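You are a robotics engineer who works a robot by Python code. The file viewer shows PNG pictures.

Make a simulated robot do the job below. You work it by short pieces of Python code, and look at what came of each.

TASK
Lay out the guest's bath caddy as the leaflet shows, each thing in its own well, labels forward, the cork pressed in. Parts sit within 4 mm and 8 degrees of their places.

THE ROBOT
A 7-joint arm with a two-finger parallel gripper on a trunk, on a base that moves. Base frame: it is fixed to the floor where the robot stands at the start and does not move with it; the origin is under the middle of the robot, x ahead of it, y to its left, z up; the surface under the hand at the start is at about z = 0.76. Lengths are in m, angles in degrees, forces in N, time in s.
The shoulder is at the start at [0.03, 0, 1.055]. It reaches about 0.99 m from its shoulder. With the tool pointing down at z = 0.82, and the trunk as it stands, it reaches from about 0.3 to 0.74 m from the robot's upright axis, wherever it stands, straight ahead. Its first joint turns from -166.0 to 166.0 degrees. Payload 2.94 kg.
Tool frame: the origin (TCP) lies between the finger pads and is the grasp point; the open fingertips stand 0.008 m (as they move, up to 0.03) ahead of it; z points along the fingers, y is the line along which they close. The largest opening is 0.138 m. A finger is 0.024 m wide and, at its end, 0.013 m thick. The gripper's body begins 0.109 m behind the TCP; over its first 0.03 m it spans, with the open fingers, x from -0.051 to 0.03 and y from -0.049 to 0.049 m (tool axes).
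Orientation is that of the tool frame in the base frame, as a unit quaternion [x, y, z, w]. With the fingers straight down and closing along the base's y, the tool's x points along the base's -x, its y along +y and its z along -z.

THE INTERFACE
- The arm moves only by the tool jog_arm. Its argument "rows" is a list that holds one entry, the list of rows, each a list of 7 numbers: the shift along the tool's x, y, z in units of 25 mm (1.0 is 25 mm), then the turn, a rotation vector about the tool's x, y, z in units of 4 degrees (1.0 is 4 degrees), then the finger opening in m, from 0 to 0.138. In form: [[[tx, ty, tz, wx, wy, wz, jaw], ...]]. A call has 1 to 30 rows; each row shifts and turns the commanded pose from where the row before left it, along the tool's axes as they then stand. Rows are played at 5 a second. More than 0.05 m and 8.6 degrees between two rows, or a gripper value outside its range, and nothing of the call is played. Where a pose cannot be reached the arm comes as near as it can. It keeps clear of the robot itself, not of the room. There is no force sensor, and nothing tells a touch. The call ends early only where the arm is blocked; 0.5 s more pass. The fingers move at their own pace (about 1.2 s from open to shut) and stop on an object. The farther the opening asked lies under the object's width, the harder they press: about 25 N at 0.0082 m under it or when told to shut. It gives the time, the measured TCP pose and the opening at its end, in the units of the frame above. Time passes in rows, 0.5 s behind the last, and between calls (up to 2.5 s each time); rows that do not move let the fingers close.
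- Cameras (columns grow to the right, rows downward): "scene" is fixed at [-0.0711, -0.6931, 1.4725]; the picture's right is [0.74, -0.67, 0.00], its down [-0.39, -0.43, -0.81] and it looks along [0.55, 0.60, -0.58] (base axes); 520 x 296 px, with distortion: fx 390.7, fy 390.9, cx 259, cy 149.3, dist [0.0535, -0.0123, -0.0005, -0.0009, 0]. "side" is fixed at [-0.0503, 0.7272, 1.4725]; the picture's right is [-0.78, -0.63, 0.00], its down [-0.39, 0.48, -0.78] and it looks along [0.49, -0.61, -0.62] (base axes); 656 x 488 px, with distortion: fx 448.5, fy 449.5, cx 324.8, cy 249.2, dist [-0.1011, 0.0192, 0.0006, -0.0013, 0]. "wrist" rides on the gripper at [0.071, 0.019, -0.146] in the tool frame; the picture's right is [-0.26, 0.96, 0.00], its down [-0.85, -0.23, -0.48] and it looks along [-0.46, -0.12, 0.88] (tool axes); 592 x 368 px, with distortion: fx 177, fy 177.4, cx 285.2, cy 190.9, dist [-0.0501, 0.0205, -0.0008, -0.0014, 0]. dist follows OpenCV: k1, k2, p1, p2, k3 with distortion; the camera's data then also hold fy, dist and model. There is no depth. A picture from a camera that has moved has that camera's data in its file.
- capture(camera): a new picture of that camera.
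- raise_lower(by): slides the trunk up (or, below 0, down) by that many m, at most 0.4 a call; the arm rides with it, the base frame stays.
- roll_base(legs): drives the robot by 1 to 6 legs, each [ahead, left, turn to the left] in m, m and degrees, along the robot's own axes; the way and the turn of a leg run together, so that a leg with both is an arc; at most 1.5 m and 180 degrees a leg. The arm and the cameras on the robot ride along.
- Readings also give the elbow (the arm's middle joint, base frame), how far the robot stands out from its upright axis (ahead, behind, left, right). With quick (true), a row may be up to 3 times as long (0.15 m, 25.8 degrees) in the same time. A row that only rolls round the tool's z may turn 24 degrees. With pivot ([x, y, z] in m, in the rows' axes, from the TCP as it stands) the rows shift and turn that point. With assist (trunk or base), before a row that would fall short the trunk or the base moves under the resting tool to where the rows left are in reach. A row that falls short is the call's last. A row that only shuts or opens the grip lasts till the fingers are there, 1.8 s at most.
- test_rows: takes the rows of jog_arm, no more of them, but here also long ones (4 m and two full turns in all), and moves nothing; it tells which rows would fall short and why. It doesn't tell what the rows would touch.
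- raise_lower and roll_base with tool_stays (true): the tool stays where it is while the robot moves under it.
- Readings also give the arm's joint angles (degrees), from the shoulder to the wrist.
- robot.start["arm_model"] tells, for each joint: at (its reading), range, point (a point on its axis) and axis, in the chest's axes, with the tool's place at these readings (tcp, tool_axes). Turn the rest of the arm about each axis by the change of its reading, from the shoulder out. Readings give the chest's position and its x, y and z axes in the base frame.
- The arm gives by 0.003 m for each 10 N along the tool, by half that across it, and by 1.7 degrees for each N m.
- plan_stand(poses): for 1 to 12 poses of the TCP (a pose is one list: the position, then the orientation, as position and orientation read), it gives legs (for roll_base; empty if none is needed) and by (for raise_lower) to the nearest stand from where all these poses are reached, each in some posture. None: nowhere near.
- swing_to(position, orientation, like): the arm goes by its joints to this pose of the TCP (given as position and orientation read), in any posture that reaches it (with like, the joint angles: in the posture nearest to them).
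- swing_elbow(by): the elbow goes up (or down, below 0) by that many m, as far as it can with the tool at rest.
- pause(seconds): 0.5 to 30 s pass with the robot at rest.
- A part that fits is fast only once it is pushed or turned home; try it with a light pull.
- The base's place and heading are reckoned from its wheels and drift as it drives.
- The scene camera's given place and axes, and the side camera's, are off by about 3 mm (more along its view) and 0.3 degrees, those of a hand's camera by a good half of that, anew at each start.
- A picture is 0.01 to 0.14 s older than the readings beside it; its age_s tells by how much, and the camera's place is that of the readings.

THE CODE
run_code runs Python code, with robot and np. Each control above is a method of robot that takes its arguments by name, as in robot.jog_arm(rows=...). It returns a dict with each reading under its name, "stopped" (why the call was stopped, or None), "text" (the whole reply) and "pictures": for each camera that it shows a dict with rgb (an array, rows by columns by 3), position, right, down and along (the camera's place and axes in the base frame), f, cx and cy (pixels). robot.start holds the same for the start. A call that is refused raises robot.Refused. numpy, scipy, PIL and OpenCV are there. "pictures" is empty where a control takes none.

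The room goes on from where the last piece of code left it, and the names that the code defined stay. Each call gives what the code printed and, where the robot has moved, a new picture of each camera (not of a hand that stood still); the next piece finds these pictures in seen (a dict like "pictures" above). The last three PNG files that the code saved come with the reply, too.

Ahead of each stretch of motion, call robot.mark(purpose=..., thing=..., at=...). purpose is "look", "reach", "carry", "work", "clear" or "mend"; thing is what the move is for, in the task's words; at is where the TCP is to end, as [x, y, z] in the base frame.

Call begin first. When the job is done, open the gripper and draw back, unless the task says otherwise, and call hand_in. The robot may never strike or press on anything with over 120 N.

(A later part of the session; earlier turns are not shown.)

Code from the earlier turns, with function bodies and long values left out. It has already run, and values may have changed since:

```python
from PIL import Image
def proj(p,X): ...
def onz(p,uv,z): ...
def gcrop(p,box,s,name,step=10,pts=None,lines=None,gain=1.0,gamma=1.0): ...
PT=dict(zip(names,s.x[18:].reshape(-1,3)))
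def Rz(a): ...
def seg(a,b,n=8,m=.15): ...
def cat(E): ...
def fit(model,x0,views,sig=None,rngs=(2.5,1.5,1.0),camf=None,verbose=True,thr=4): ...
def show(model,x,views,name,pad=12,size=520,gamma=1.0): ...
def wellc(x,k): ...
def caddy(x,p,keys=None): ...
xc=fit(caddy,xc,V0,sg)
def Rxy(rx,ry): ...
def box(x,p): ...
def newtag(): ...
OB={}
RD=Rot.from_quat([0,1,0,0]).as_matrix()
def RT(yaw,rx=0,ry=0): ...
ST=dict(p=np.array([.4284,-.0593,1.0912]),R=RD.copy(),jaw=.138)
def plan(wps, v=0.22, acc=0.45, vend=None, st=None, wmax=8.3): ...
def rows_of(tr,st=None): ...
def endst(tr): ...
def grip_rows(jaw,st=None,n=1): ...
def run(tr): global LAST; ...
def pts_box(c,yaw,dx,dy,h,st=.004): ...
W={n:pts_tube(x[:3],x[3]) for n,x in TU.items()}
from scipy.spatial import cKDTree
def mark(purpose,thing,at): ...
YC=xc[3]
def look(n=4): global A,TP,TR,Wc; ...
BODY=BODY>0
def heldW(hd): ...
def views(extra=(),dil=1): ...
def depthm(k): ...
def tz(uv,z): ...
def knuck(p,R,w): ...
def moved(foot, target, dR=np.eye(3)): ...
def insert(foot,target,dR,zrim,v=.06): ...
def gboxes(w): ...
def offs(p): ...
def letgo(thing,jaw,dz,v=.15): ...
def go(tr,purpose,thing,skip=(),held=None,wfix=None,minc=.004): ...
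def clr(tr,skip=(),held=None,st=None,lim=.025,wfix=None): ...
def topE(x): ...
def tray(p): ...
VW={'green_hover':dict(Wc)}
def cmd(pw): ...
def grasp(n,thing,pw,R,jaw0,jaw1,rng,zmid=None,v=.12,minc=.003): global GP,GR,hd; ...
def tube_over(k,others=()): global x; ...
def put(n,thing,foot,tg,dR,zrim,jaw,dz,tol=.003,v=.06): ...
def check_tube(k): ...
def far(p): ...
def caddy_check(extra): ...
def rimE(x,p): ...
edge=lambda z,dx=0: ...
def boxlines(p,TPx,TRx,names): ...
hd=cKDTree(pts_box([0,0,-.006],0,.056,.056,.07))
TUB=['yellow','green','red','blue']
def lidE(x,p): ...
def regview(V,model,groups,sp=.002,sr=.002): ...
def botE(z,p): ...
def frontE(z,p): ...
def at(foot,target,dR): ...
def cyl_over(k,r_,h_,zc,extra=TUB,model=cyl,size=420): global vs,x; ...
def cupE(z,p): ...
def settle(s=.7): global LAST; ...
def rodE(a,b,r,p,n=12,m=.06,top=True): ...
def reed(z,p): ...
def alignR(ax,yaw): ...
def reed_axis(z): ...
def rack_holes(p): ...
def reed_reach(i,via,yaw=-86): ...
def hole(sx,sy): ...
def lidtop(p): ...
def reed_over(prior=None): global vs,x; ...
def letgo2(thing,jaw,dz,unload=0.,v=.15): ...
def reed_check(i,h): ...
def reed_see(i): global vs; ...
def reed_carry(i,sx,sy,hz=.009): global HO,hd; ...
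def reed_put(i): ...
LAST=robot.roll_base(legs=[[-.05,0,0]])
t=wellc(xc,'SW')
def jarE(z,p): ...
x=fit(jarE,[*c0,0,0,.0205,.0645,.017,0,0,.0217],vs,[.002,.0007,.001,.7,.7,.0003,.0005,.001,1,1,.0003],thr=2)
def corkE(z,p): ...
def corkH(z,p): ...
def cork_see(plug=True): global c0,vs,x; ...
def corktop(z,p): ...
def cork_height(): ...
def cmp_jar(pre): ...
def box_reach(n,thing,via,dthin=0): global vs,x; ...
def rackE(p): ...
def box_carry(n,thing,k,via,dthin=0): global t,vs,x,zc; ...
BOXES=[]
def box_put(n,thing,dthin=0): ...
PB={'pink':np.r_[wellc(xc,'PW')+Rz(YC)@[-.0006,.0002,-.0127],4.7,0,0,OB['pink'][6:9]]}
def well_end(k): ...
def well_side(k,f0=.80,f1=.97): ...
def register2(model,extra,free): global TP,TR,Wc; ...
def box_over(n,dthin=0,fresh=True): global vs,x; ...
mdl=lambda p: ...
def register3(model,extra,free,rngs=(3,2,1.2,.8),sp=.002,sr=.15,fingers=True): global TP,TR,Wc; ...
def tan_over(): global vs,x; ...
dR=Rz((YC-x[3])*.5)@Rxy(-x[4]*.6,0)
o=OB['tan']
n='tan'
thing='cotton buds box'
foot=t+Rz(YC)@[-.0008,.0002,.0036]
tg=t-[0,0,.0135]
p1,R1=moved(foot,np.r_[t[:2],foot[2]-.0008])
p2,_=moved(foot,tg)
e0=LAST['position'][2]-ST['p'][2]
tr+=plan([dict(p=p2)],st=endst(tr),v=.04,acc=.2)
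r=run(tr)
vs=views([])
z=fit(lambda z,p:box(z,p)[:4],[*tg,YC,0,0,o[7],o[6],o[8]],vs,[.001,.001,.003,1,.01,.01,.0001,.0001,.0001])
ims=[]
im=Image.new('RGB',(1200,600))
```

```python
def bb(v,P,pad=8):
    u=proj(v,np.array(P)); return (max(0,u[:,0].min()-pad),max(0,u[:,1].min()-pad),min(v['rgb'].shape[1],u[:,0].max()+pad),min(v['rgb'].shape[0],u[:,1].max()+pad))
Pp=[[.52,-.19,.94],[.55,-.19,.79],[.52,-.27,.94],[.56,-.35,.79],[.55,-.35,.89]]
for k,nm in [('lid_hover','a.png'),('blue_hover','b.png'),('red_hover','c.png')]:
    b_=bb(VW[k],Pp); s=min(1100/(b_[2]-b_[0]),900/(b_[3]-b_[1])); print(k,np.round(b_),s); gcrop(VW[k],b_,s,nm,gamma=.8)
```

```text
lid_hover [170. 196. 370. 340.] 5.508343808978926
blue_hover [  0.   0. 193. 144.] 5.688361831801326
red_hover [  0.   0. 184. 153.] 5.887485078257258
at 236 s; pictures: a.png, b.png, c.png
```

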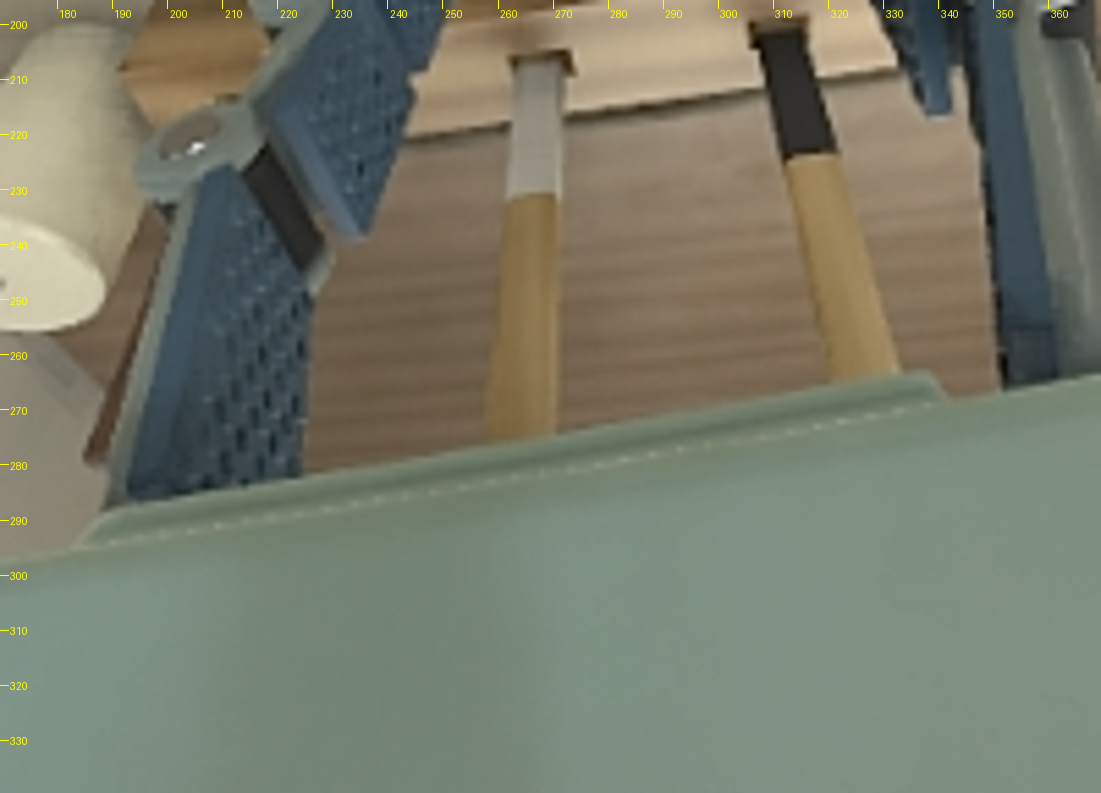

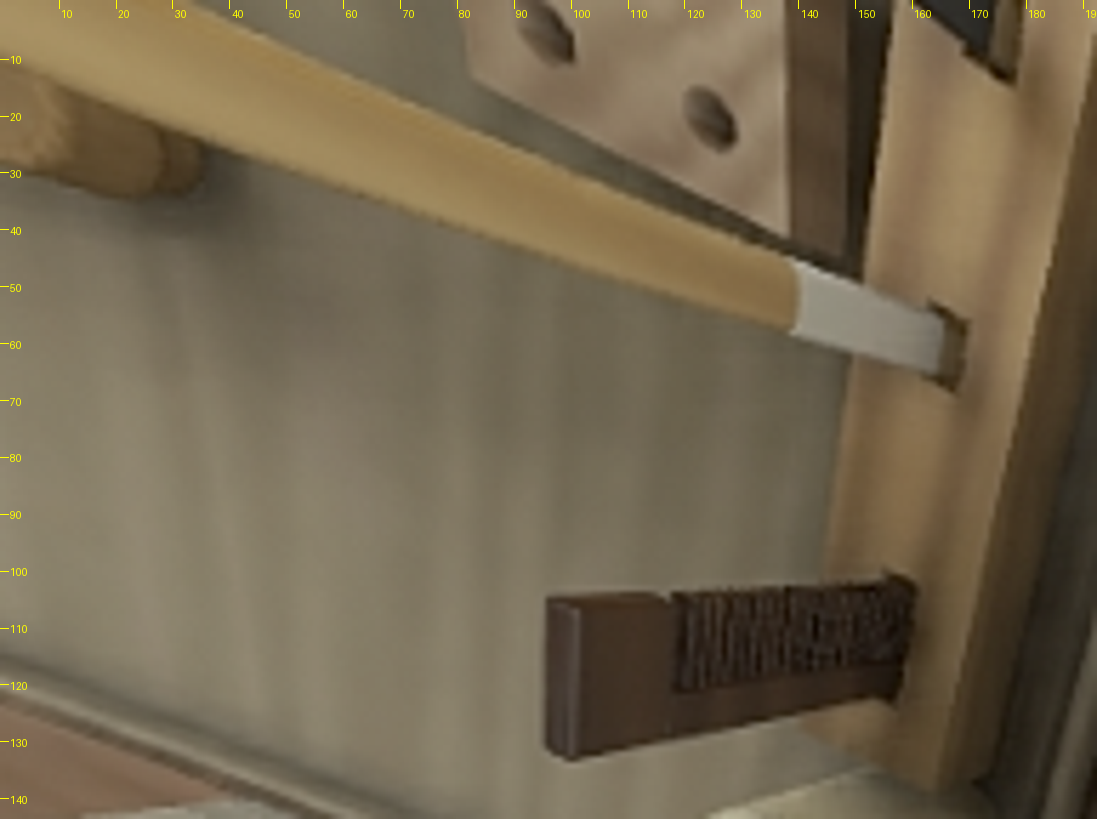

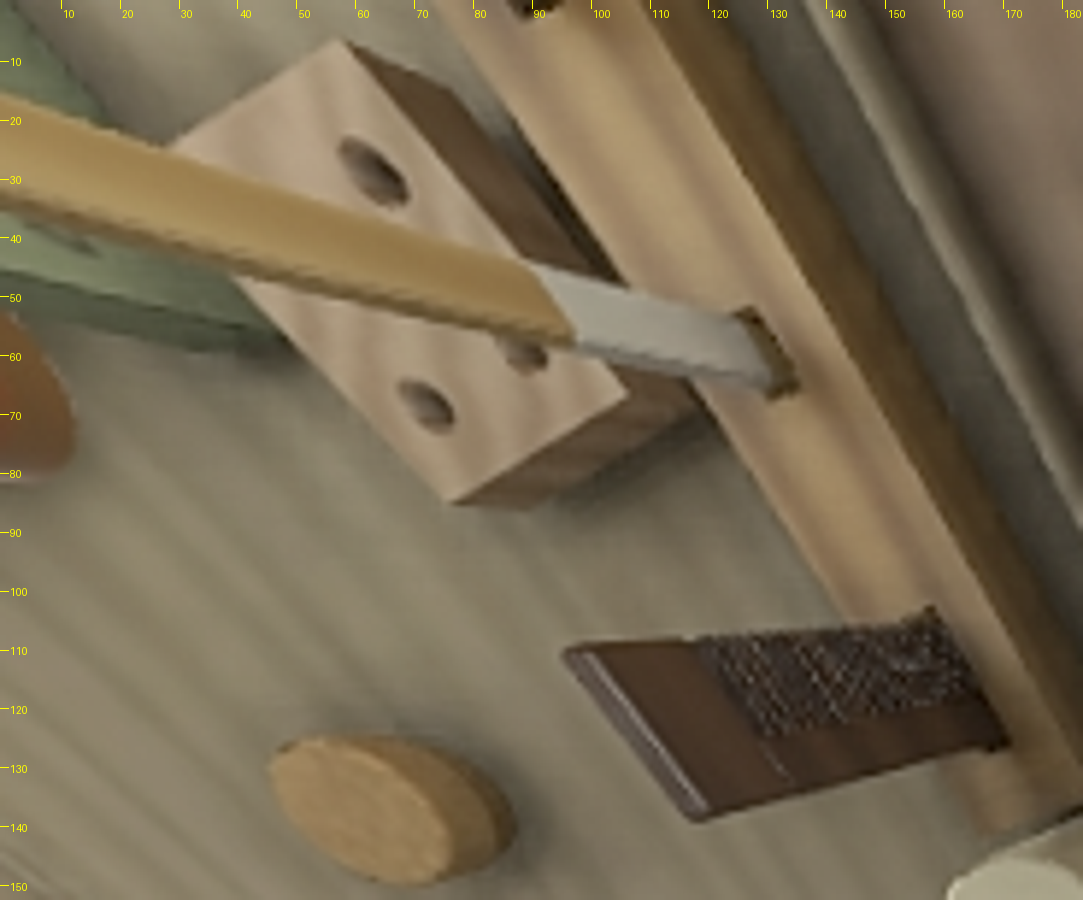

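```python
ZR=.7927
def barsil(p,c,R,a_,b_,r_):
    # silhouette points of a rounded bar's cross-section (x half-size a_, y half-size b_) at c
    d=R.T@(c-np.asarray(p['position'])); n=np.array([-d[1],d[0],0]); n/=np.linalg.norm(n)
    s=np.array([np.tanh(n[0]*60)*(a_-r_),np.tanh(n[1]*60)*(b_-r_),0])+r_*n
    return c+R@s,c-R@s
def barE(c,R,z0,z1,a_,b_,r_,p,n=12):
    A0=barsil(p,c+R[:,2]*z0,R,a_,b_,r_); A1=barsil(p,c+R[:,2]*z1,R,a_,b_,r_)
    return [seg(A0[0],A1[0],n,.03),seg(A0[1],A1[1],n,.03)]
def RB(x): return Rxy(x[3],x[4])@Rz(x[2])
def brush_r(x,p):  # x: cx,cy (at the rack's top),yaw,rx,ry,thick,width,r
    c=np.array([x[0],x[1],ZR]); R=RB(x)
    return barE(c,R,.004,.032,x[5]/2,x[6]/2,x[7],p,6)+barE(c,R,.042,.105,x[5]/2,x[6]/2,x[7],p,12)
def bm(v,extra=[]):
    q=dict(v); q['mask']=(BODY.copy() if v['rgb'].shape[1]==592 else np.zeros(v['rgb'].shape[:2],bool)); return q
SV=[bm(A['scene']),bm(A['side'])]+[bm(VW[k]) for k in ['lid_hover','blue_hover','red_hover','green_hover']]
BR={}
for n,c in [('white',(.545,-.2611)),('black',(.541,-.201))]:
    vv=[SV[0]]+SV[2:]
    x=fit(brush_r,[*c,3.7,0,-2.3,.0055,.012,.0015],vv,[.002,.002,3,2,2,.001,.001,.001],rngs=(3,2,1.2,.8)); BR[n]=x
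    print(n,(x*[1,1,1,1,1,1e3,1e3,1e3]).round(4),(fit.sd*[1e3,1e3,1,1,1,1e3,1e3,1e3]).round(2))
    show(brush_r,x,vv,'a.png' if n=='white' else 'b.png',size=380,pad=12)
```

```text
view 0 n 31 / 36 med|d| 0.17; view 1 n 30 / 36 med|d| 0.35; view 2 n 35 / 36 med|d| 0.14; view 3 n 33 / 36 med|d| 0.16; view 4 n 32 / 36 med|d| 0.18;
white [ 0.5446 -0.2613  6.8902  0.0192 -2.0495  5.314  10.987   0.3685] [0.16 0.1  1.97 0.08 0.14 0.47 0.2  0.42]
 view 0 n 32 / 36 med|d| 0.17; view 1 n 32 / 36 med|d| 0.18; view 2 n 2 / 36 med|d| 0.48; view 3 n 0 / 36 med|d| -1.00; view 4 n 31 / 36 med|d| 0.20;
black [ 0.5408 -0.2009  4.7434  0.1338 -2.1074  5.6598 12.1223  1.2766] [0.2  0.18 2.65 0.18 0.16 0.52 0.26 0.66]
at 236 s; pictures: a.png, b.png
```

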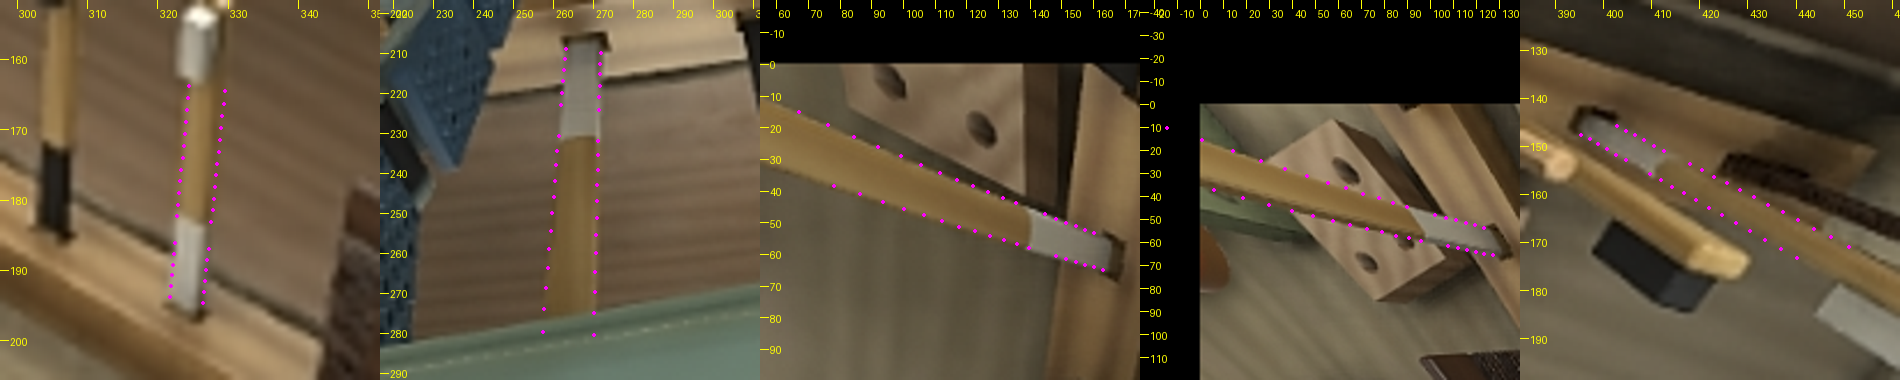

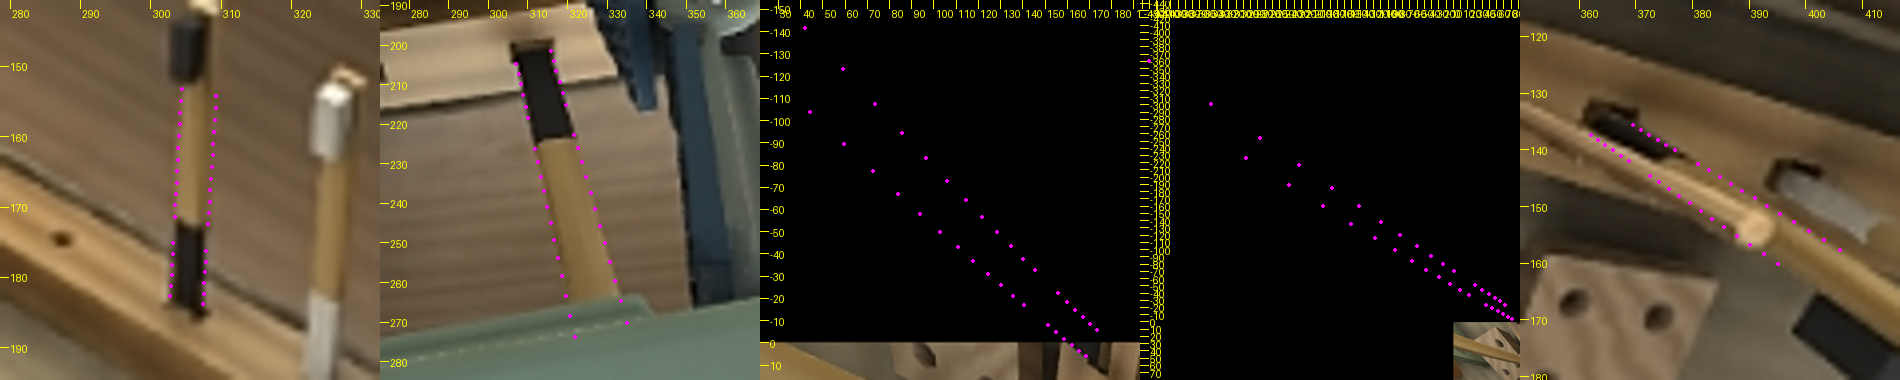

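```python
gcrop(VW['green_hover'],(350,115,500,215),8,'a.png',gamma=.7)
# rack model: top face + holes + slots
def rack_m(x,p):
    c=np.array([x[0],x[1],x[2]]); R=Rz(x[3]); E=[]
    P=lambda u,v:c+R@np.array([u,v,0.])
    E+=[seg(P(-x[4],.255),P(-x[4],-.085),30,.01),seg(P(x[4],.255),P(x[4],-.085),30,.01)]
    E+=[seg(P(-x[4],x[5]),P(x[4],x[5]),5,.15),seg(P(-x[4],x[6]),P(x[4],x[6]),5,.15)]
    return E
print(PT['H1'],PT['H4'], W['rack'].min(0),W['rack'].max(0))
vv=[bm(A['scene'])]+[bm(VW[k]) for k in ['lid_hover','blue_hover','red_hover','green_hover']]
q=[onz(A['scene'],np.array(u),ZR) for u in [(364.3,211.5),(355.3,219.3)]]; print(q, [(np.array(a)-[.5455,-.2613,ZR])@Rz(3.7) for a in q])
gcrop(A['scene'],(240,140,375,235),8,'b.png',gamma=.8)
```

```text
[ 0.52920305 -0.02027842  0.79243959] [ 0.53655575 -0.1411788   0.79263689] [ 0.51209279 -0.36558237  0.765     ] [0.56590721 0.00558237 0.793     ]
[array([ 0.57270572, -0.36313402,  0.7927    ]), array([ 0.53565219, -0.36398884,  0.7927    ])] [array([ 0.02057743, -0.1033774 ,  0.        ]), array([-0.01645404, -0.10183929,  0.        ])]
at 236 s; pictures: a.png, b.png
```

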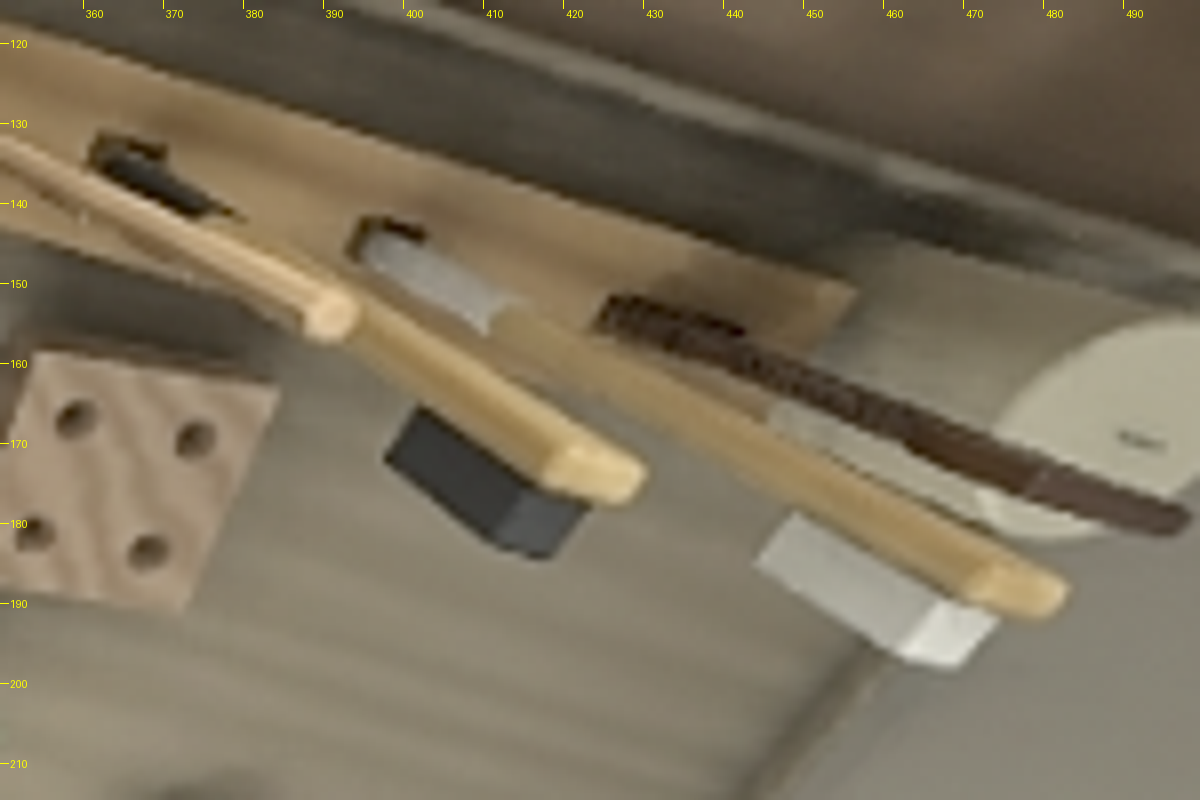

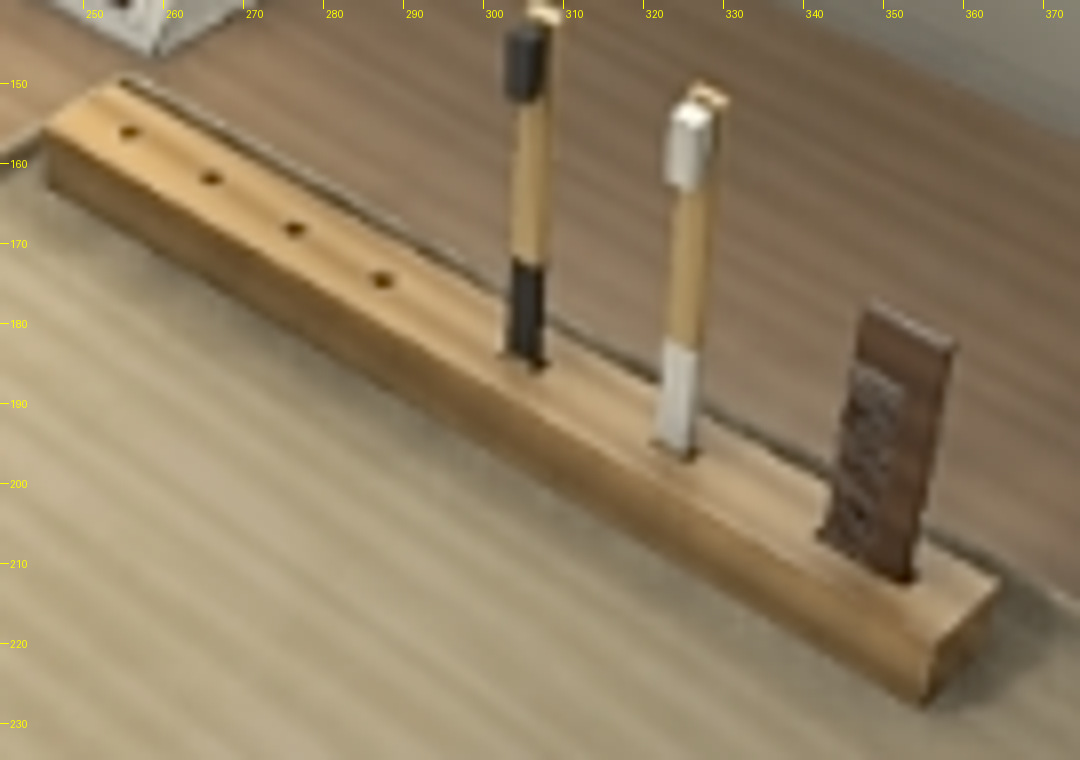

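```python
def rack_m(x,p):
    c=np.array([x[0],x[1],ZR]); R=Rz(x[2]); P=lambda u,v:c+R@np.array([u,v,0.])
    E=[seg(P(-x[3],x[5]),P(-x[3],x[4]),40,.02),seg(P(x[3],x[5]),P(x[3],x[4]),40,.02)]
    E+=[seg(P(-x[3],x[4]),P(x[3],x[4]),6,.15),seg(P(-x[3],x[5]),P(x[3],x[5]),6,.15)]
    return E
vv=[bm(A['scene'])]+[bm(VW[k]) for k in ['lid_hover','blue_hover','red_hover','green_hover']]
xr=fit(rack_m,[.5455,-.2613,3.7,.018,-.1025,.268],vv,[.002,1e-5,.5,.002,.003,.004],rngs=(2.5,1.5,1)); print(xr.round(4))
def comb_m(x,p): # centre at the rack's top, yaw, rx, ry, thick, width, height over the rack
    c=np.array([x[0],x[1],ZR]); R=RB(x)
    E=barE(c,R,.004,x[8]-.003,x[5]/2,x[6]/2,x[7],p,12)
    d=R.T@(np.asarray(p['position'])-c); s=-np.sign(d[0])
    return E+[seg(c+R@[s*(x[5]/2-x[7]*.3),-x[6]/2,x[8]-x[7]*.3],c+R@[s*(x[5]/2-x[7]*.3),x[6]/2,x[8]-x[7]*.3],8,.15)]
v2=[vv[0],vv[2],vv[3],vv[4]]
xk=fit(comb_m,[.550,-.331,3.7,0,0,.005,.030,.001,.091],v2,[.002,.002,2,2,3,.001,.001,.0003,.003],rngs=(3,2,1.2,.8)); print((xk*[1,1,1,1,1,1e3,1e3,1e3,1e3]).round(4),(fit.sd*[1e3,1e3,1,1,1,1e3,1e3,1e3,1e3]).round(2))
show(comb_m,xk,v2,'a.png',size=450,pad=10)
show(rack_m,xr,[vv[0],vv[4]],'b.png',size=800,pad=10)
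print({k:(v.min(0).round(3),v.max(0).round(3)) for k,v in W.items()})
```

```text
view 0 n 89 / 92 med|d| 0.21; view 1 n 72 / 92 med|d| 0.18; view 2 n 40 / 92 med|d| 0.23; view 3 n 36 / 92 med|d| 0.09; view 4 n 88 / 92 med|d| 0.11;
[ 0.546  -0.2613  3.9428  0.0181 -0.105   0.2674]
 view 0 n 32 / 32 med|d| 0.18; view 1 n 32 / 32 med|d| 0.14; view 2 n 31 / 32 med|d| 0.10; view 3 n 31 / 32 med|d| 0.17;
[ 0.5508 -0.3313  2.5566 -0.0217  0.2633  5.5177 29.1594  0.9561 91.7536] [0.19 0.15 0.56 0.15 0.17 0.3  0.17 0.23 0.22]
{'blue': (array([0.37 , 0.162, 0.772]), array([0.394, 0.198, 0.892])), 'red': (array([0.367, 0.212, 0.77 ]), array([0.391, 0.248, 0.89 ])), 'yellow': (array([0.36 , 0.312, 0.77 ]), array([0.384, 0.348, 0.89 ])), 'green': (array([0.364, 0.262, 0.77 ]), array([0.388, 0.298, 0.89 ])), 'pink': (array([0.274, 0.314, 0.771]), array([0.296, 0.362, 0.816])), 'mint': (array([0.278, 0.242, 0.771]), array([0.302, 0.297, 0.822])), 'tan': (array([0.285, 0.188, 0.771]), array([0.304, 0.225, 0.828])), 'lid': (array([0.33 , 0.389, 0.842]), array([0.389, 0.449, 0.86 ])), 'cup': (array([0.357, 0.061, 0.77 ]), array([0.413, 0.117, 0.81 ])), 'salts': (array([0.281, 0.055, 0.77 ]), array([0.325, 0.099, 0.835])), 'candle': (array([0.361, 0.065, 0.776]), array([0.407, 0.111, 0.842])), 'cork': (array([0.284, 0.058, 0.836]), array([0.322, 0.096, 0.849])), 'bottle': (array([0.33 , 0.389, 0.77 ]), array([0.39 , 0.449, 0.84 ])), 'reed1': (array([0.341, 0.425, 0.86 ]), array([0.347, 0.433, 0.97 ])), 'reed2': (array([0.369, 0.433, 0.86 ]), array([0.374, 0.438, 0.967])), 'reed3': (array([0.344, 0.401, 0.86 ]), array([0.35 , 0.407, 0.964])), 'reed4': (array([0.37 , 0.401, 0.86 ]), array([0.377, 0.408, 0.97 ])), 'black': (array([ 0.523, -0.208,  0.79 ]), array([ 0.544, -0.194,  0.935])),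 'white': (array([ 0.526, -0.268,  0.79 ]), array([ 0.547, -0.254,  0.935])), 'comb': (array([ 0.545, -0.347,  0.79 ]), array([ 0.555, -0.315,  0.885])), 'rack': (array([ 0.512, -0.366,  0.765]), array([0.566, 0.006, 0.793])), 'caddy': (array([0.24 , 0.032, 0.76 ]), array([0.429, 0.474, 0.785])), 'sill': (array([ 0.781, -0.363,  0.951]), array([0.955, 0.363, 0.978])), 'counter': (array([ 0.304, -0.729,  0.84 ]), array([ 0.876, -0.491,  0.882])), 'dish': (array([ 0.57, -0.64,  0.88]), array([ 0.95, -0.56,  1.33])), 'leaflet': (array([0.566, 0.041, 0.761]), array([0.747, 0.468, 1.023]))}
at 236 s; pictures: a.png, b.png
```

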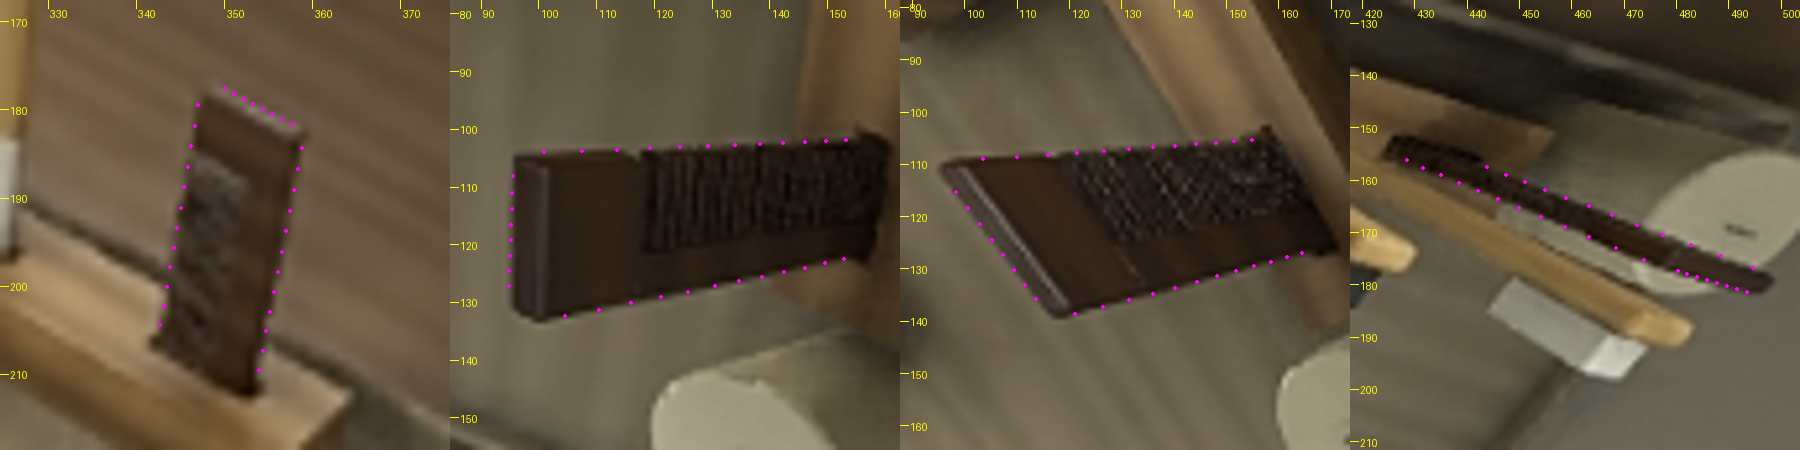

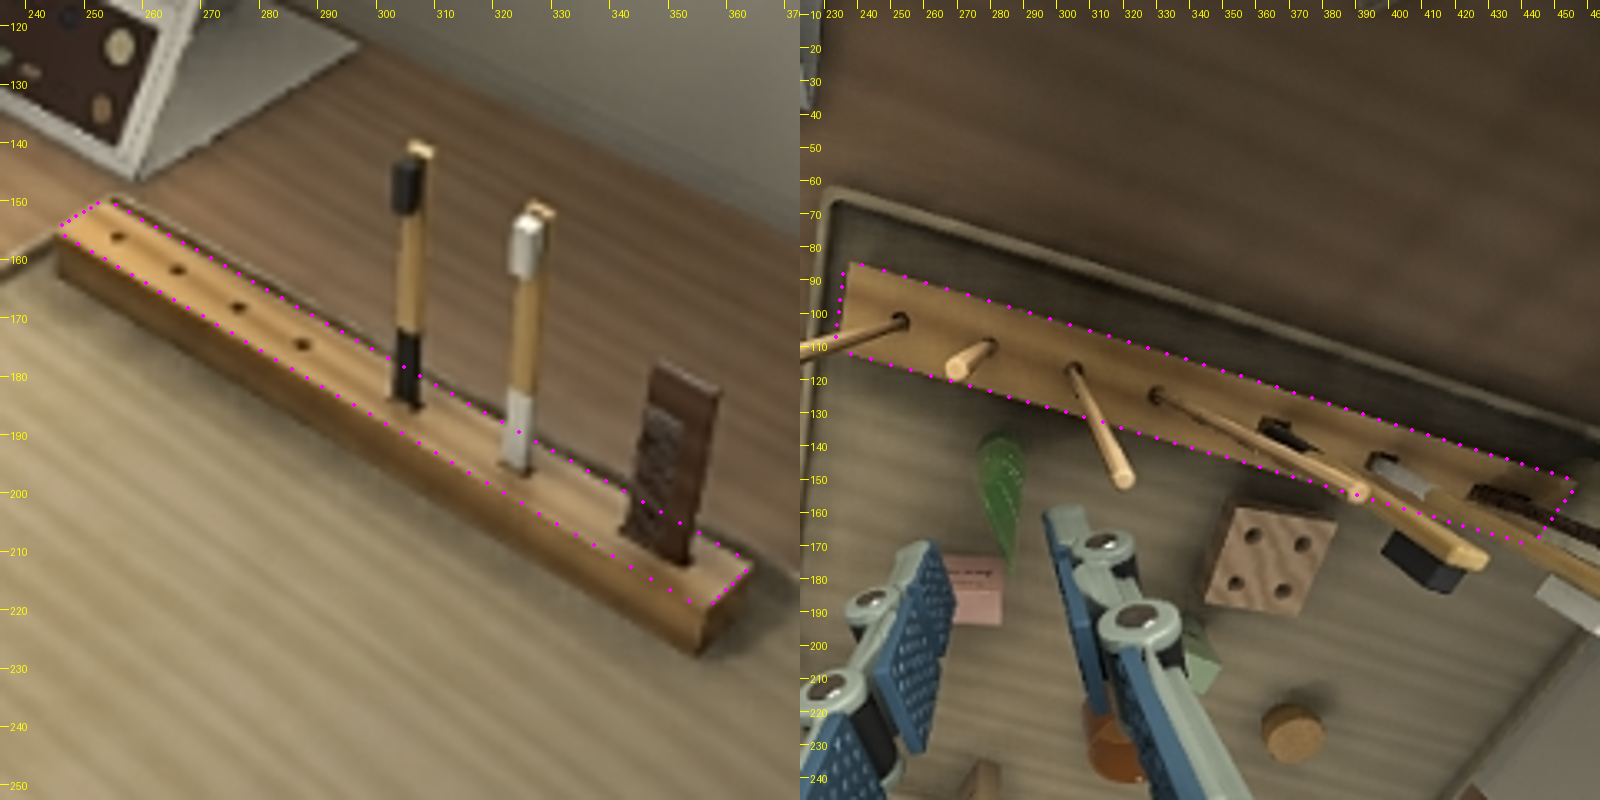

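```python
YR=3.9
for n in BR: BR[n][2]=YR; BR[n][5:]=[.0058,.0116,.001]
def brush_pts(c,R,z0,z1):  # c: a point on the axis, z0/z1: foot/top along the axis
    X=pts_box([0,0,z0],0,.006,.012,z1-z0); B=pts_box([-.008,0,z1-.033],0,.010,.009,.030)
    return c+np.r_[X,B]@R.T
LT=.934-ZR
for n in BR: W[n]=brush_pts(np.array([*BR[n][:2],ZR]),RB(BR[n]),-.026,LT)
W['comb']=pts_box([xk[0],xk[1],ZR-.026],xk[2],.0055,.030,.026+xk[8])
def axp(x,s): return np.array([x[0],x[1],ZR])+RB(x)[:,2]*s
GD={'white':.045,'black':.035}   # TCP below the brush's top
def RG(x): return RB(x)@RD
n='white'; g=axp(BR[n],LT-GD[n]); h=g+Rz(YR)@[-.038,0,.004]; h=h+offs(h); p=ST['p']
tr=plan([dict(p=p+[0,-.005,.055],r=.04),dict(p=[.36,.02,.945],r=.12),dict(p=h+[-.06,0,.012],R=RG(BR[n]),jaw=.030,r=.06),dict(p=h)],v=.26)
print(len(tr)); clr(tr); print(robot.test_rows(rows=[rows_of(tr)[:30]])['text'])
```

```text
15
clear: tan 10 tip@0, white 15 mid@14, black 20 mid@14 | rows 15
every row is in reach
at 236 s; pictures: scene, wrist, side
```

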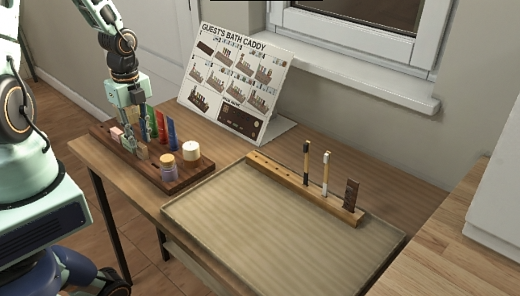

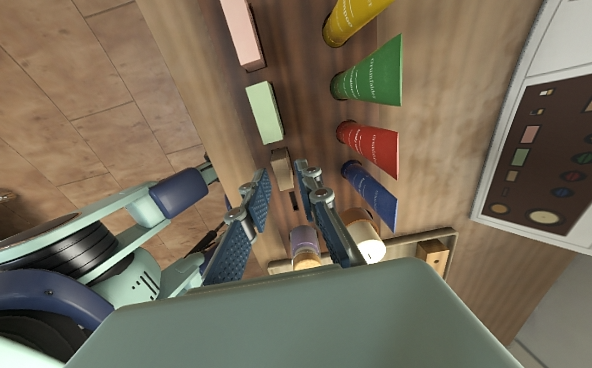

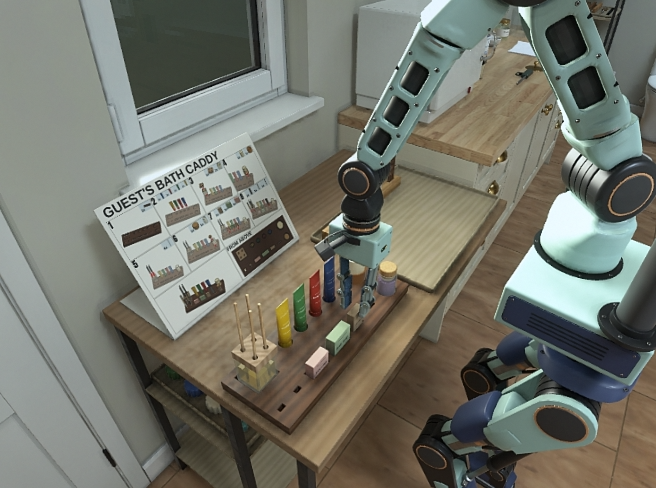

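```python
go(tr,'reach','white toothbrush')
INRACK=['white','black']
def rack_look(n):
    look(6)
    mdl=lambda p:rack_m(xr,p)+sum([brush_r(BR[k],p) for k in INRACK],[])+comb_m(xk,p)
    register3(mdl,[],[],rngs=(3.5,2,1.2,.8))
    uv=proj(Wc,cat(mdl(Wc))[0]); gcrop(Wc,(180,140,400,300),5,'a.png',pts=uv,gamma=.8)
rack_look('white'); print(TP, (g-TP)@Rz(YR))
```

```text
clear: tan 10 tip@0, white 15 mid@14, black 20 mid@14 | rows 15
Traceback (most recent call last):
  File "code102", line 1, in <module>
    go(tr,'reach','white toothbrush')
    ~~^^^^^^^^^^^^^^^^^^^^^^^^^^^^^^^
  File "code29", line 9, in go
    mark(purpose,thing,tr[-1][0]); r=run(tr)
                                     ~~~^^^^
  File "code16", line 44, in run
    r=robot.jog_arm(rows=[rows[i:i+sz]]); q=tr[min(i+sz,len(tr))-1]; ST.update(p=q[0].copy(),R=q[1].copy(),jaw=q[2])
Refused: row 8 steps farther than a row can; nothing moved
at 236 s; pictures: scene, wrist, side
```

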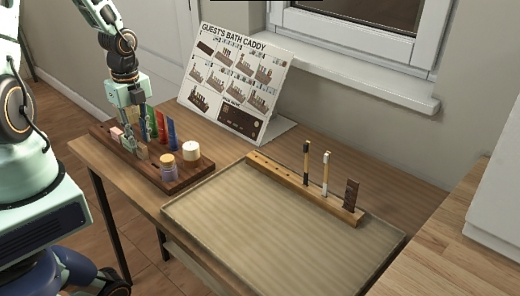

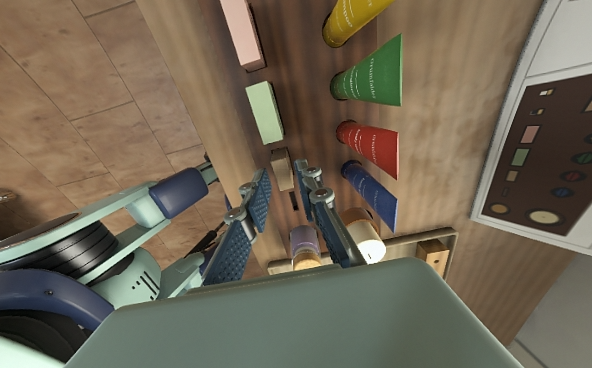

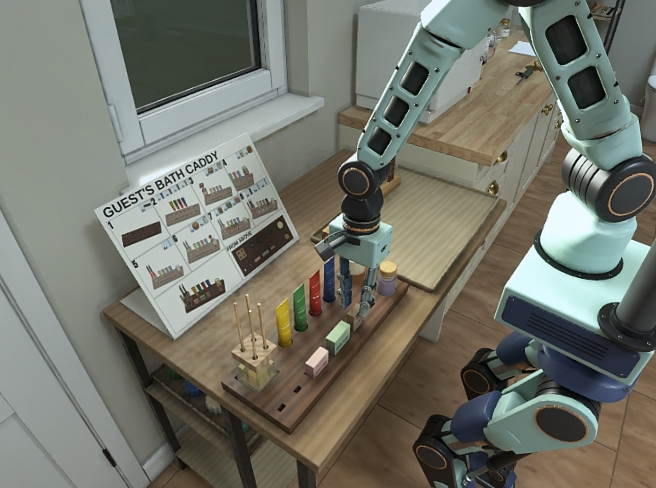

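```python
p=ST['p']
tr=plan([dict(p=p+[0,-.005,.055],r=.04),dict(p=[.36,.02,.945],r=.12),dict(p=h+[-.06,0,.012],R=RG(BR[n]),jaw=.030,r=.06),dict(p=h)],v=.235)
go(tr,'reach','white toothbrush')
INRACK=['white','black']
def rack_look(n):
    look(6)
    mdl=lambda p:rack_m(xr,p)+sum([brush_r(BR[k],p) for k in INRACK],[])+comb_m(xk,p)
    register3(mdl,[],[],rngs=(3.5,2,1.2,.8))
    uv=proj(Wc,cat(mdl(Wc))[0]); gcrop(Wc,(180,140,400,300),5,'a.png',pts=uv,gamma=.8)
rack_look('white'); print(TP, (g-TP)@Rz(YR))
```

```text
clear: tan 10 tip@0, white 15 mid@14, black 20 mid@14 | rows 15
t 239.0 pos [ 0.5059 -0.2597  0.8915] err mm [1.4 1.2 0.4] rot err [-0.08  0.33  0.34] open 0.0297 q [24.2, 48.4, -4.1, 82.5, 5.2, 47.7, -34.3]
 view 0 n 116 / 196 med|d| 0.15;
 shift mm [ 0.5  1.6 -0.4] deg [-0.08 -0.04 -0.04] | cmd - world [-0.7  0.8 -1.5] rot [ 0.17 -0.22 -0.22]
[ 0.50516883 -0.26168595  0.8925898 ] [ 0.03593618 -0.00214286 -0.00365141]
at 239 s; pictures: scene, wrist, side, a.png
```

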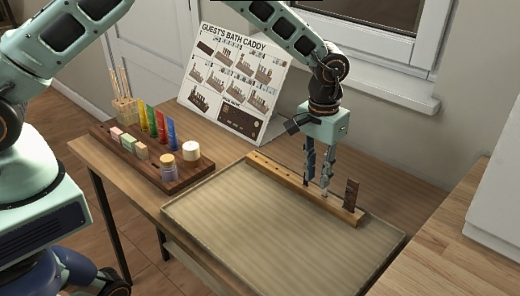

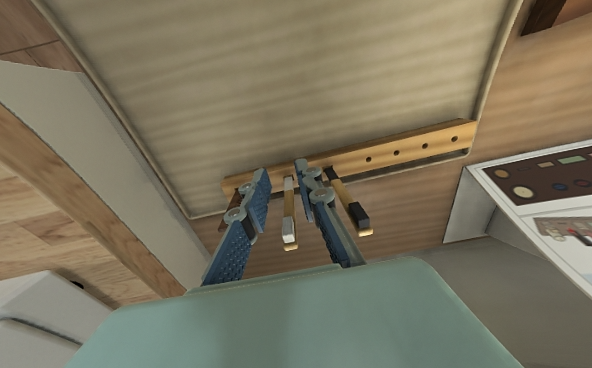

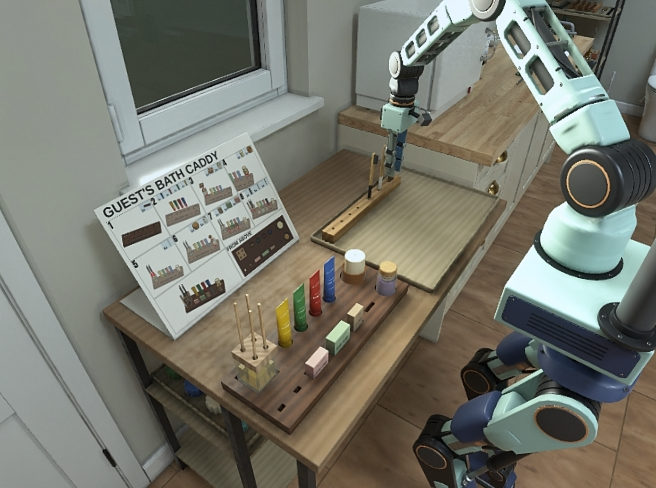

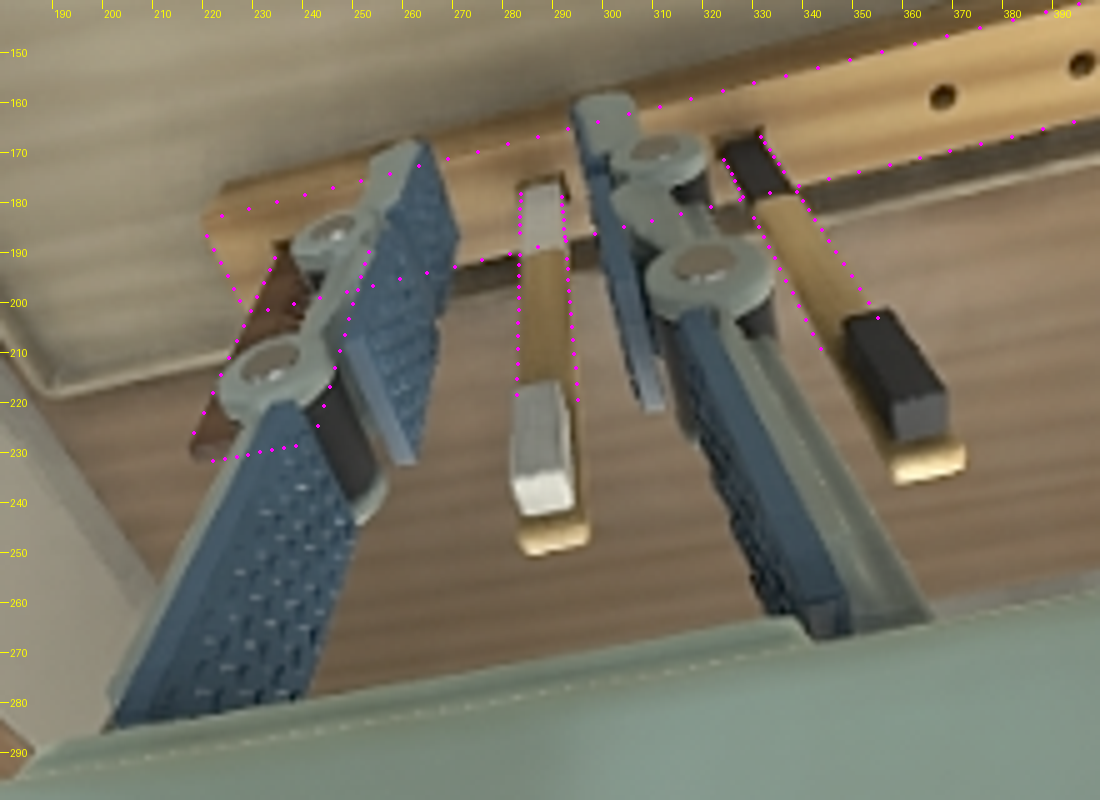

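```python
def brush_grip(n,thing):
    global hd,GP,GR
    g=axp(BR[n],LT-GD[n]); err=np.array(LAST['position'])-ST['p']; gp=cmd(g)+err*.5
    tr=plan([dict(p=gp+Rz(YR)@[-.015,0,0],r=.01),dict(p=gp,R=RG(BR[n]),jaw=.022)],v=.10)
    assert clr(tr,skip=[n])>.004
    mark('reach',thing,gp); r=run(tr+grip_rows(.003,endst(tr)))
    GP,GR=g,RG(BR[n]); hd=cKDTree((W[n]-GP)@GR)
    if r['stopped'] or not .007<r['opening']<.0135: raise RuntimeError('grip')
    INRACK.remove(n); look(4)
    register3(lambda p:rack_m(xr,p)+sum([brush_r(BR[k],p) for k in INRACK],[])+comb_m(xk,p),[heldW(hd)],[])
    gcrop(Wc,(230,120,350,280),6,'a.png',gamma=.8,pts=proj(Wc,cat(brush_r(BR[n],Wc))[0])); print('grip point - TCP',((g-TP)@Rz(YR)*1e3).round(1))
brush_grip('white','white toothbrush')
```

```text
clear: black 17 prox@1, comb 16 mid@1 | rows 3
t 240.6 pos [ 0.5419 -0.2592  0.8892] err mm [0.7 0.8 1.6] rot err [-0.19  0.09  0.22] open 0.012 q [22.9, 53.2, -4.2, 73.3, 5.1, 51.8, -32.3]
 view 0 n 143 / 160 med|d| 0.15;
 shift mm [ 0.8  1.  -0.5] deg [-0.18  0.08 -0.04] | cmd - world [-1.3  1.9 -2.9] rot [ 0.43 -0.22 -0.19]
grip point - TCP [-1.2  0.6 -1.7]
at 241 s; pictures: scene, wrist, side, a.png
```

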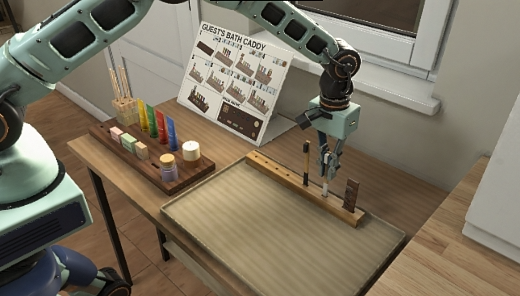

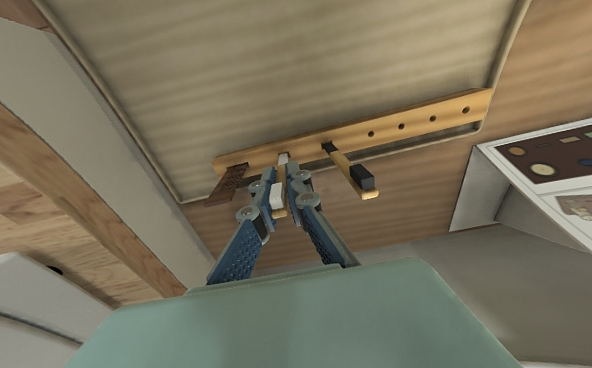

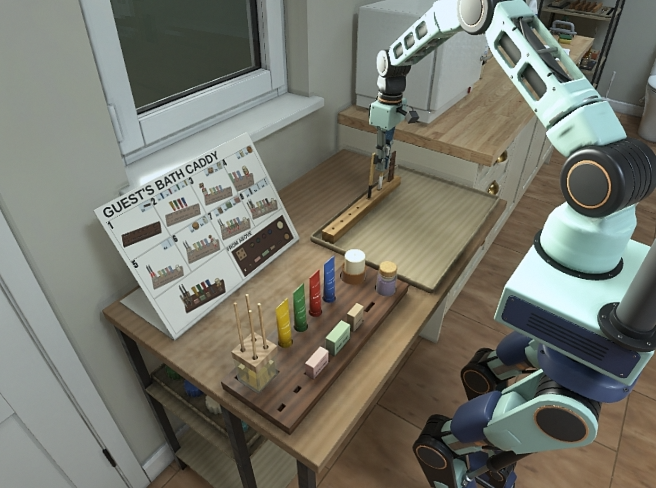

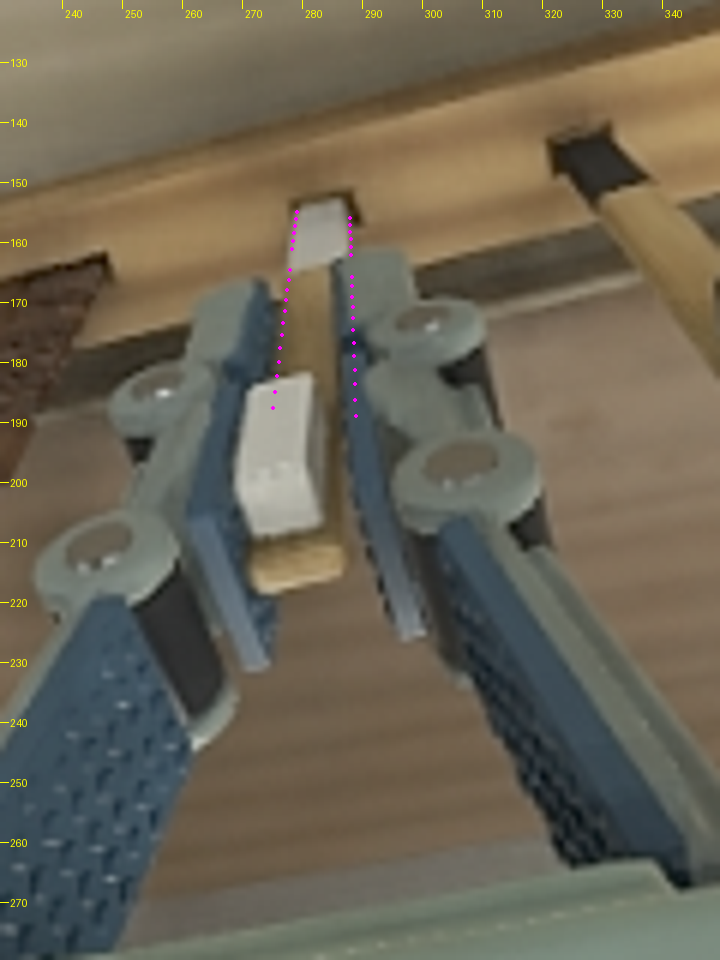

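```python
def brush_carry(n,thing,k,dy=0):
    global t,zf,hd
    p=ST['p']; ax=RB(BR[n])[:,2]; zf=TP[2]-.767
    t=wellc(xc,k); hov=t+offs(t)+[0,-.001,.012+zf]
    tr=plan([dict(p=p+ax*.045,R=ST['R'],r=.012,v=.09),dict(p=p+[-.07,.02,.085],r=.05),dict(p=[.30,.06,1.02+zf-.124],r=.12),dict(p=hov+[-.004,-.02,.075],R=RT(YC),r=.05),dict(p=hov)],v=.235)
    go(tr,'carry',thing,skip=[n,'rack/held'],held=hd,wfix=.012)
brush_carry('white','white toothbrush','B1')
look(6); oth=TUB+['bottle','lid','cup','candle','salts']
uv=proj(Wc,cat(caddy(xc,Wc,['B1','B2'])+sum([topE(PB[k]) for k in PB],[]))[0])
gcrop(Wc,(200,110,320,200),9,'a.png',pts=uv,gamma=.7)
u=proj(A['side'],t[None])[0]; gcrop(A['side'],(u[0]-40,u[1]-80,u[0]+40,u[1]+20),9,'b.png',gamma=.7)
```

```text
clear: black 21 mid@3, comb 25 mid@0, caddy/held 14 @22 | rows 23
t 245.7 pos [0.2783 0.4429 0.9173] err mm [-1.3  1.2 -2. ] rot err [-0.35  0.22 -0.08] open 0.012 q [-45.3, 40.9, 14.6, 93.8, -12.9, 47.3, 61.7]
at 246 s; pictures: scene, wrist, side, a.png, b.png
```

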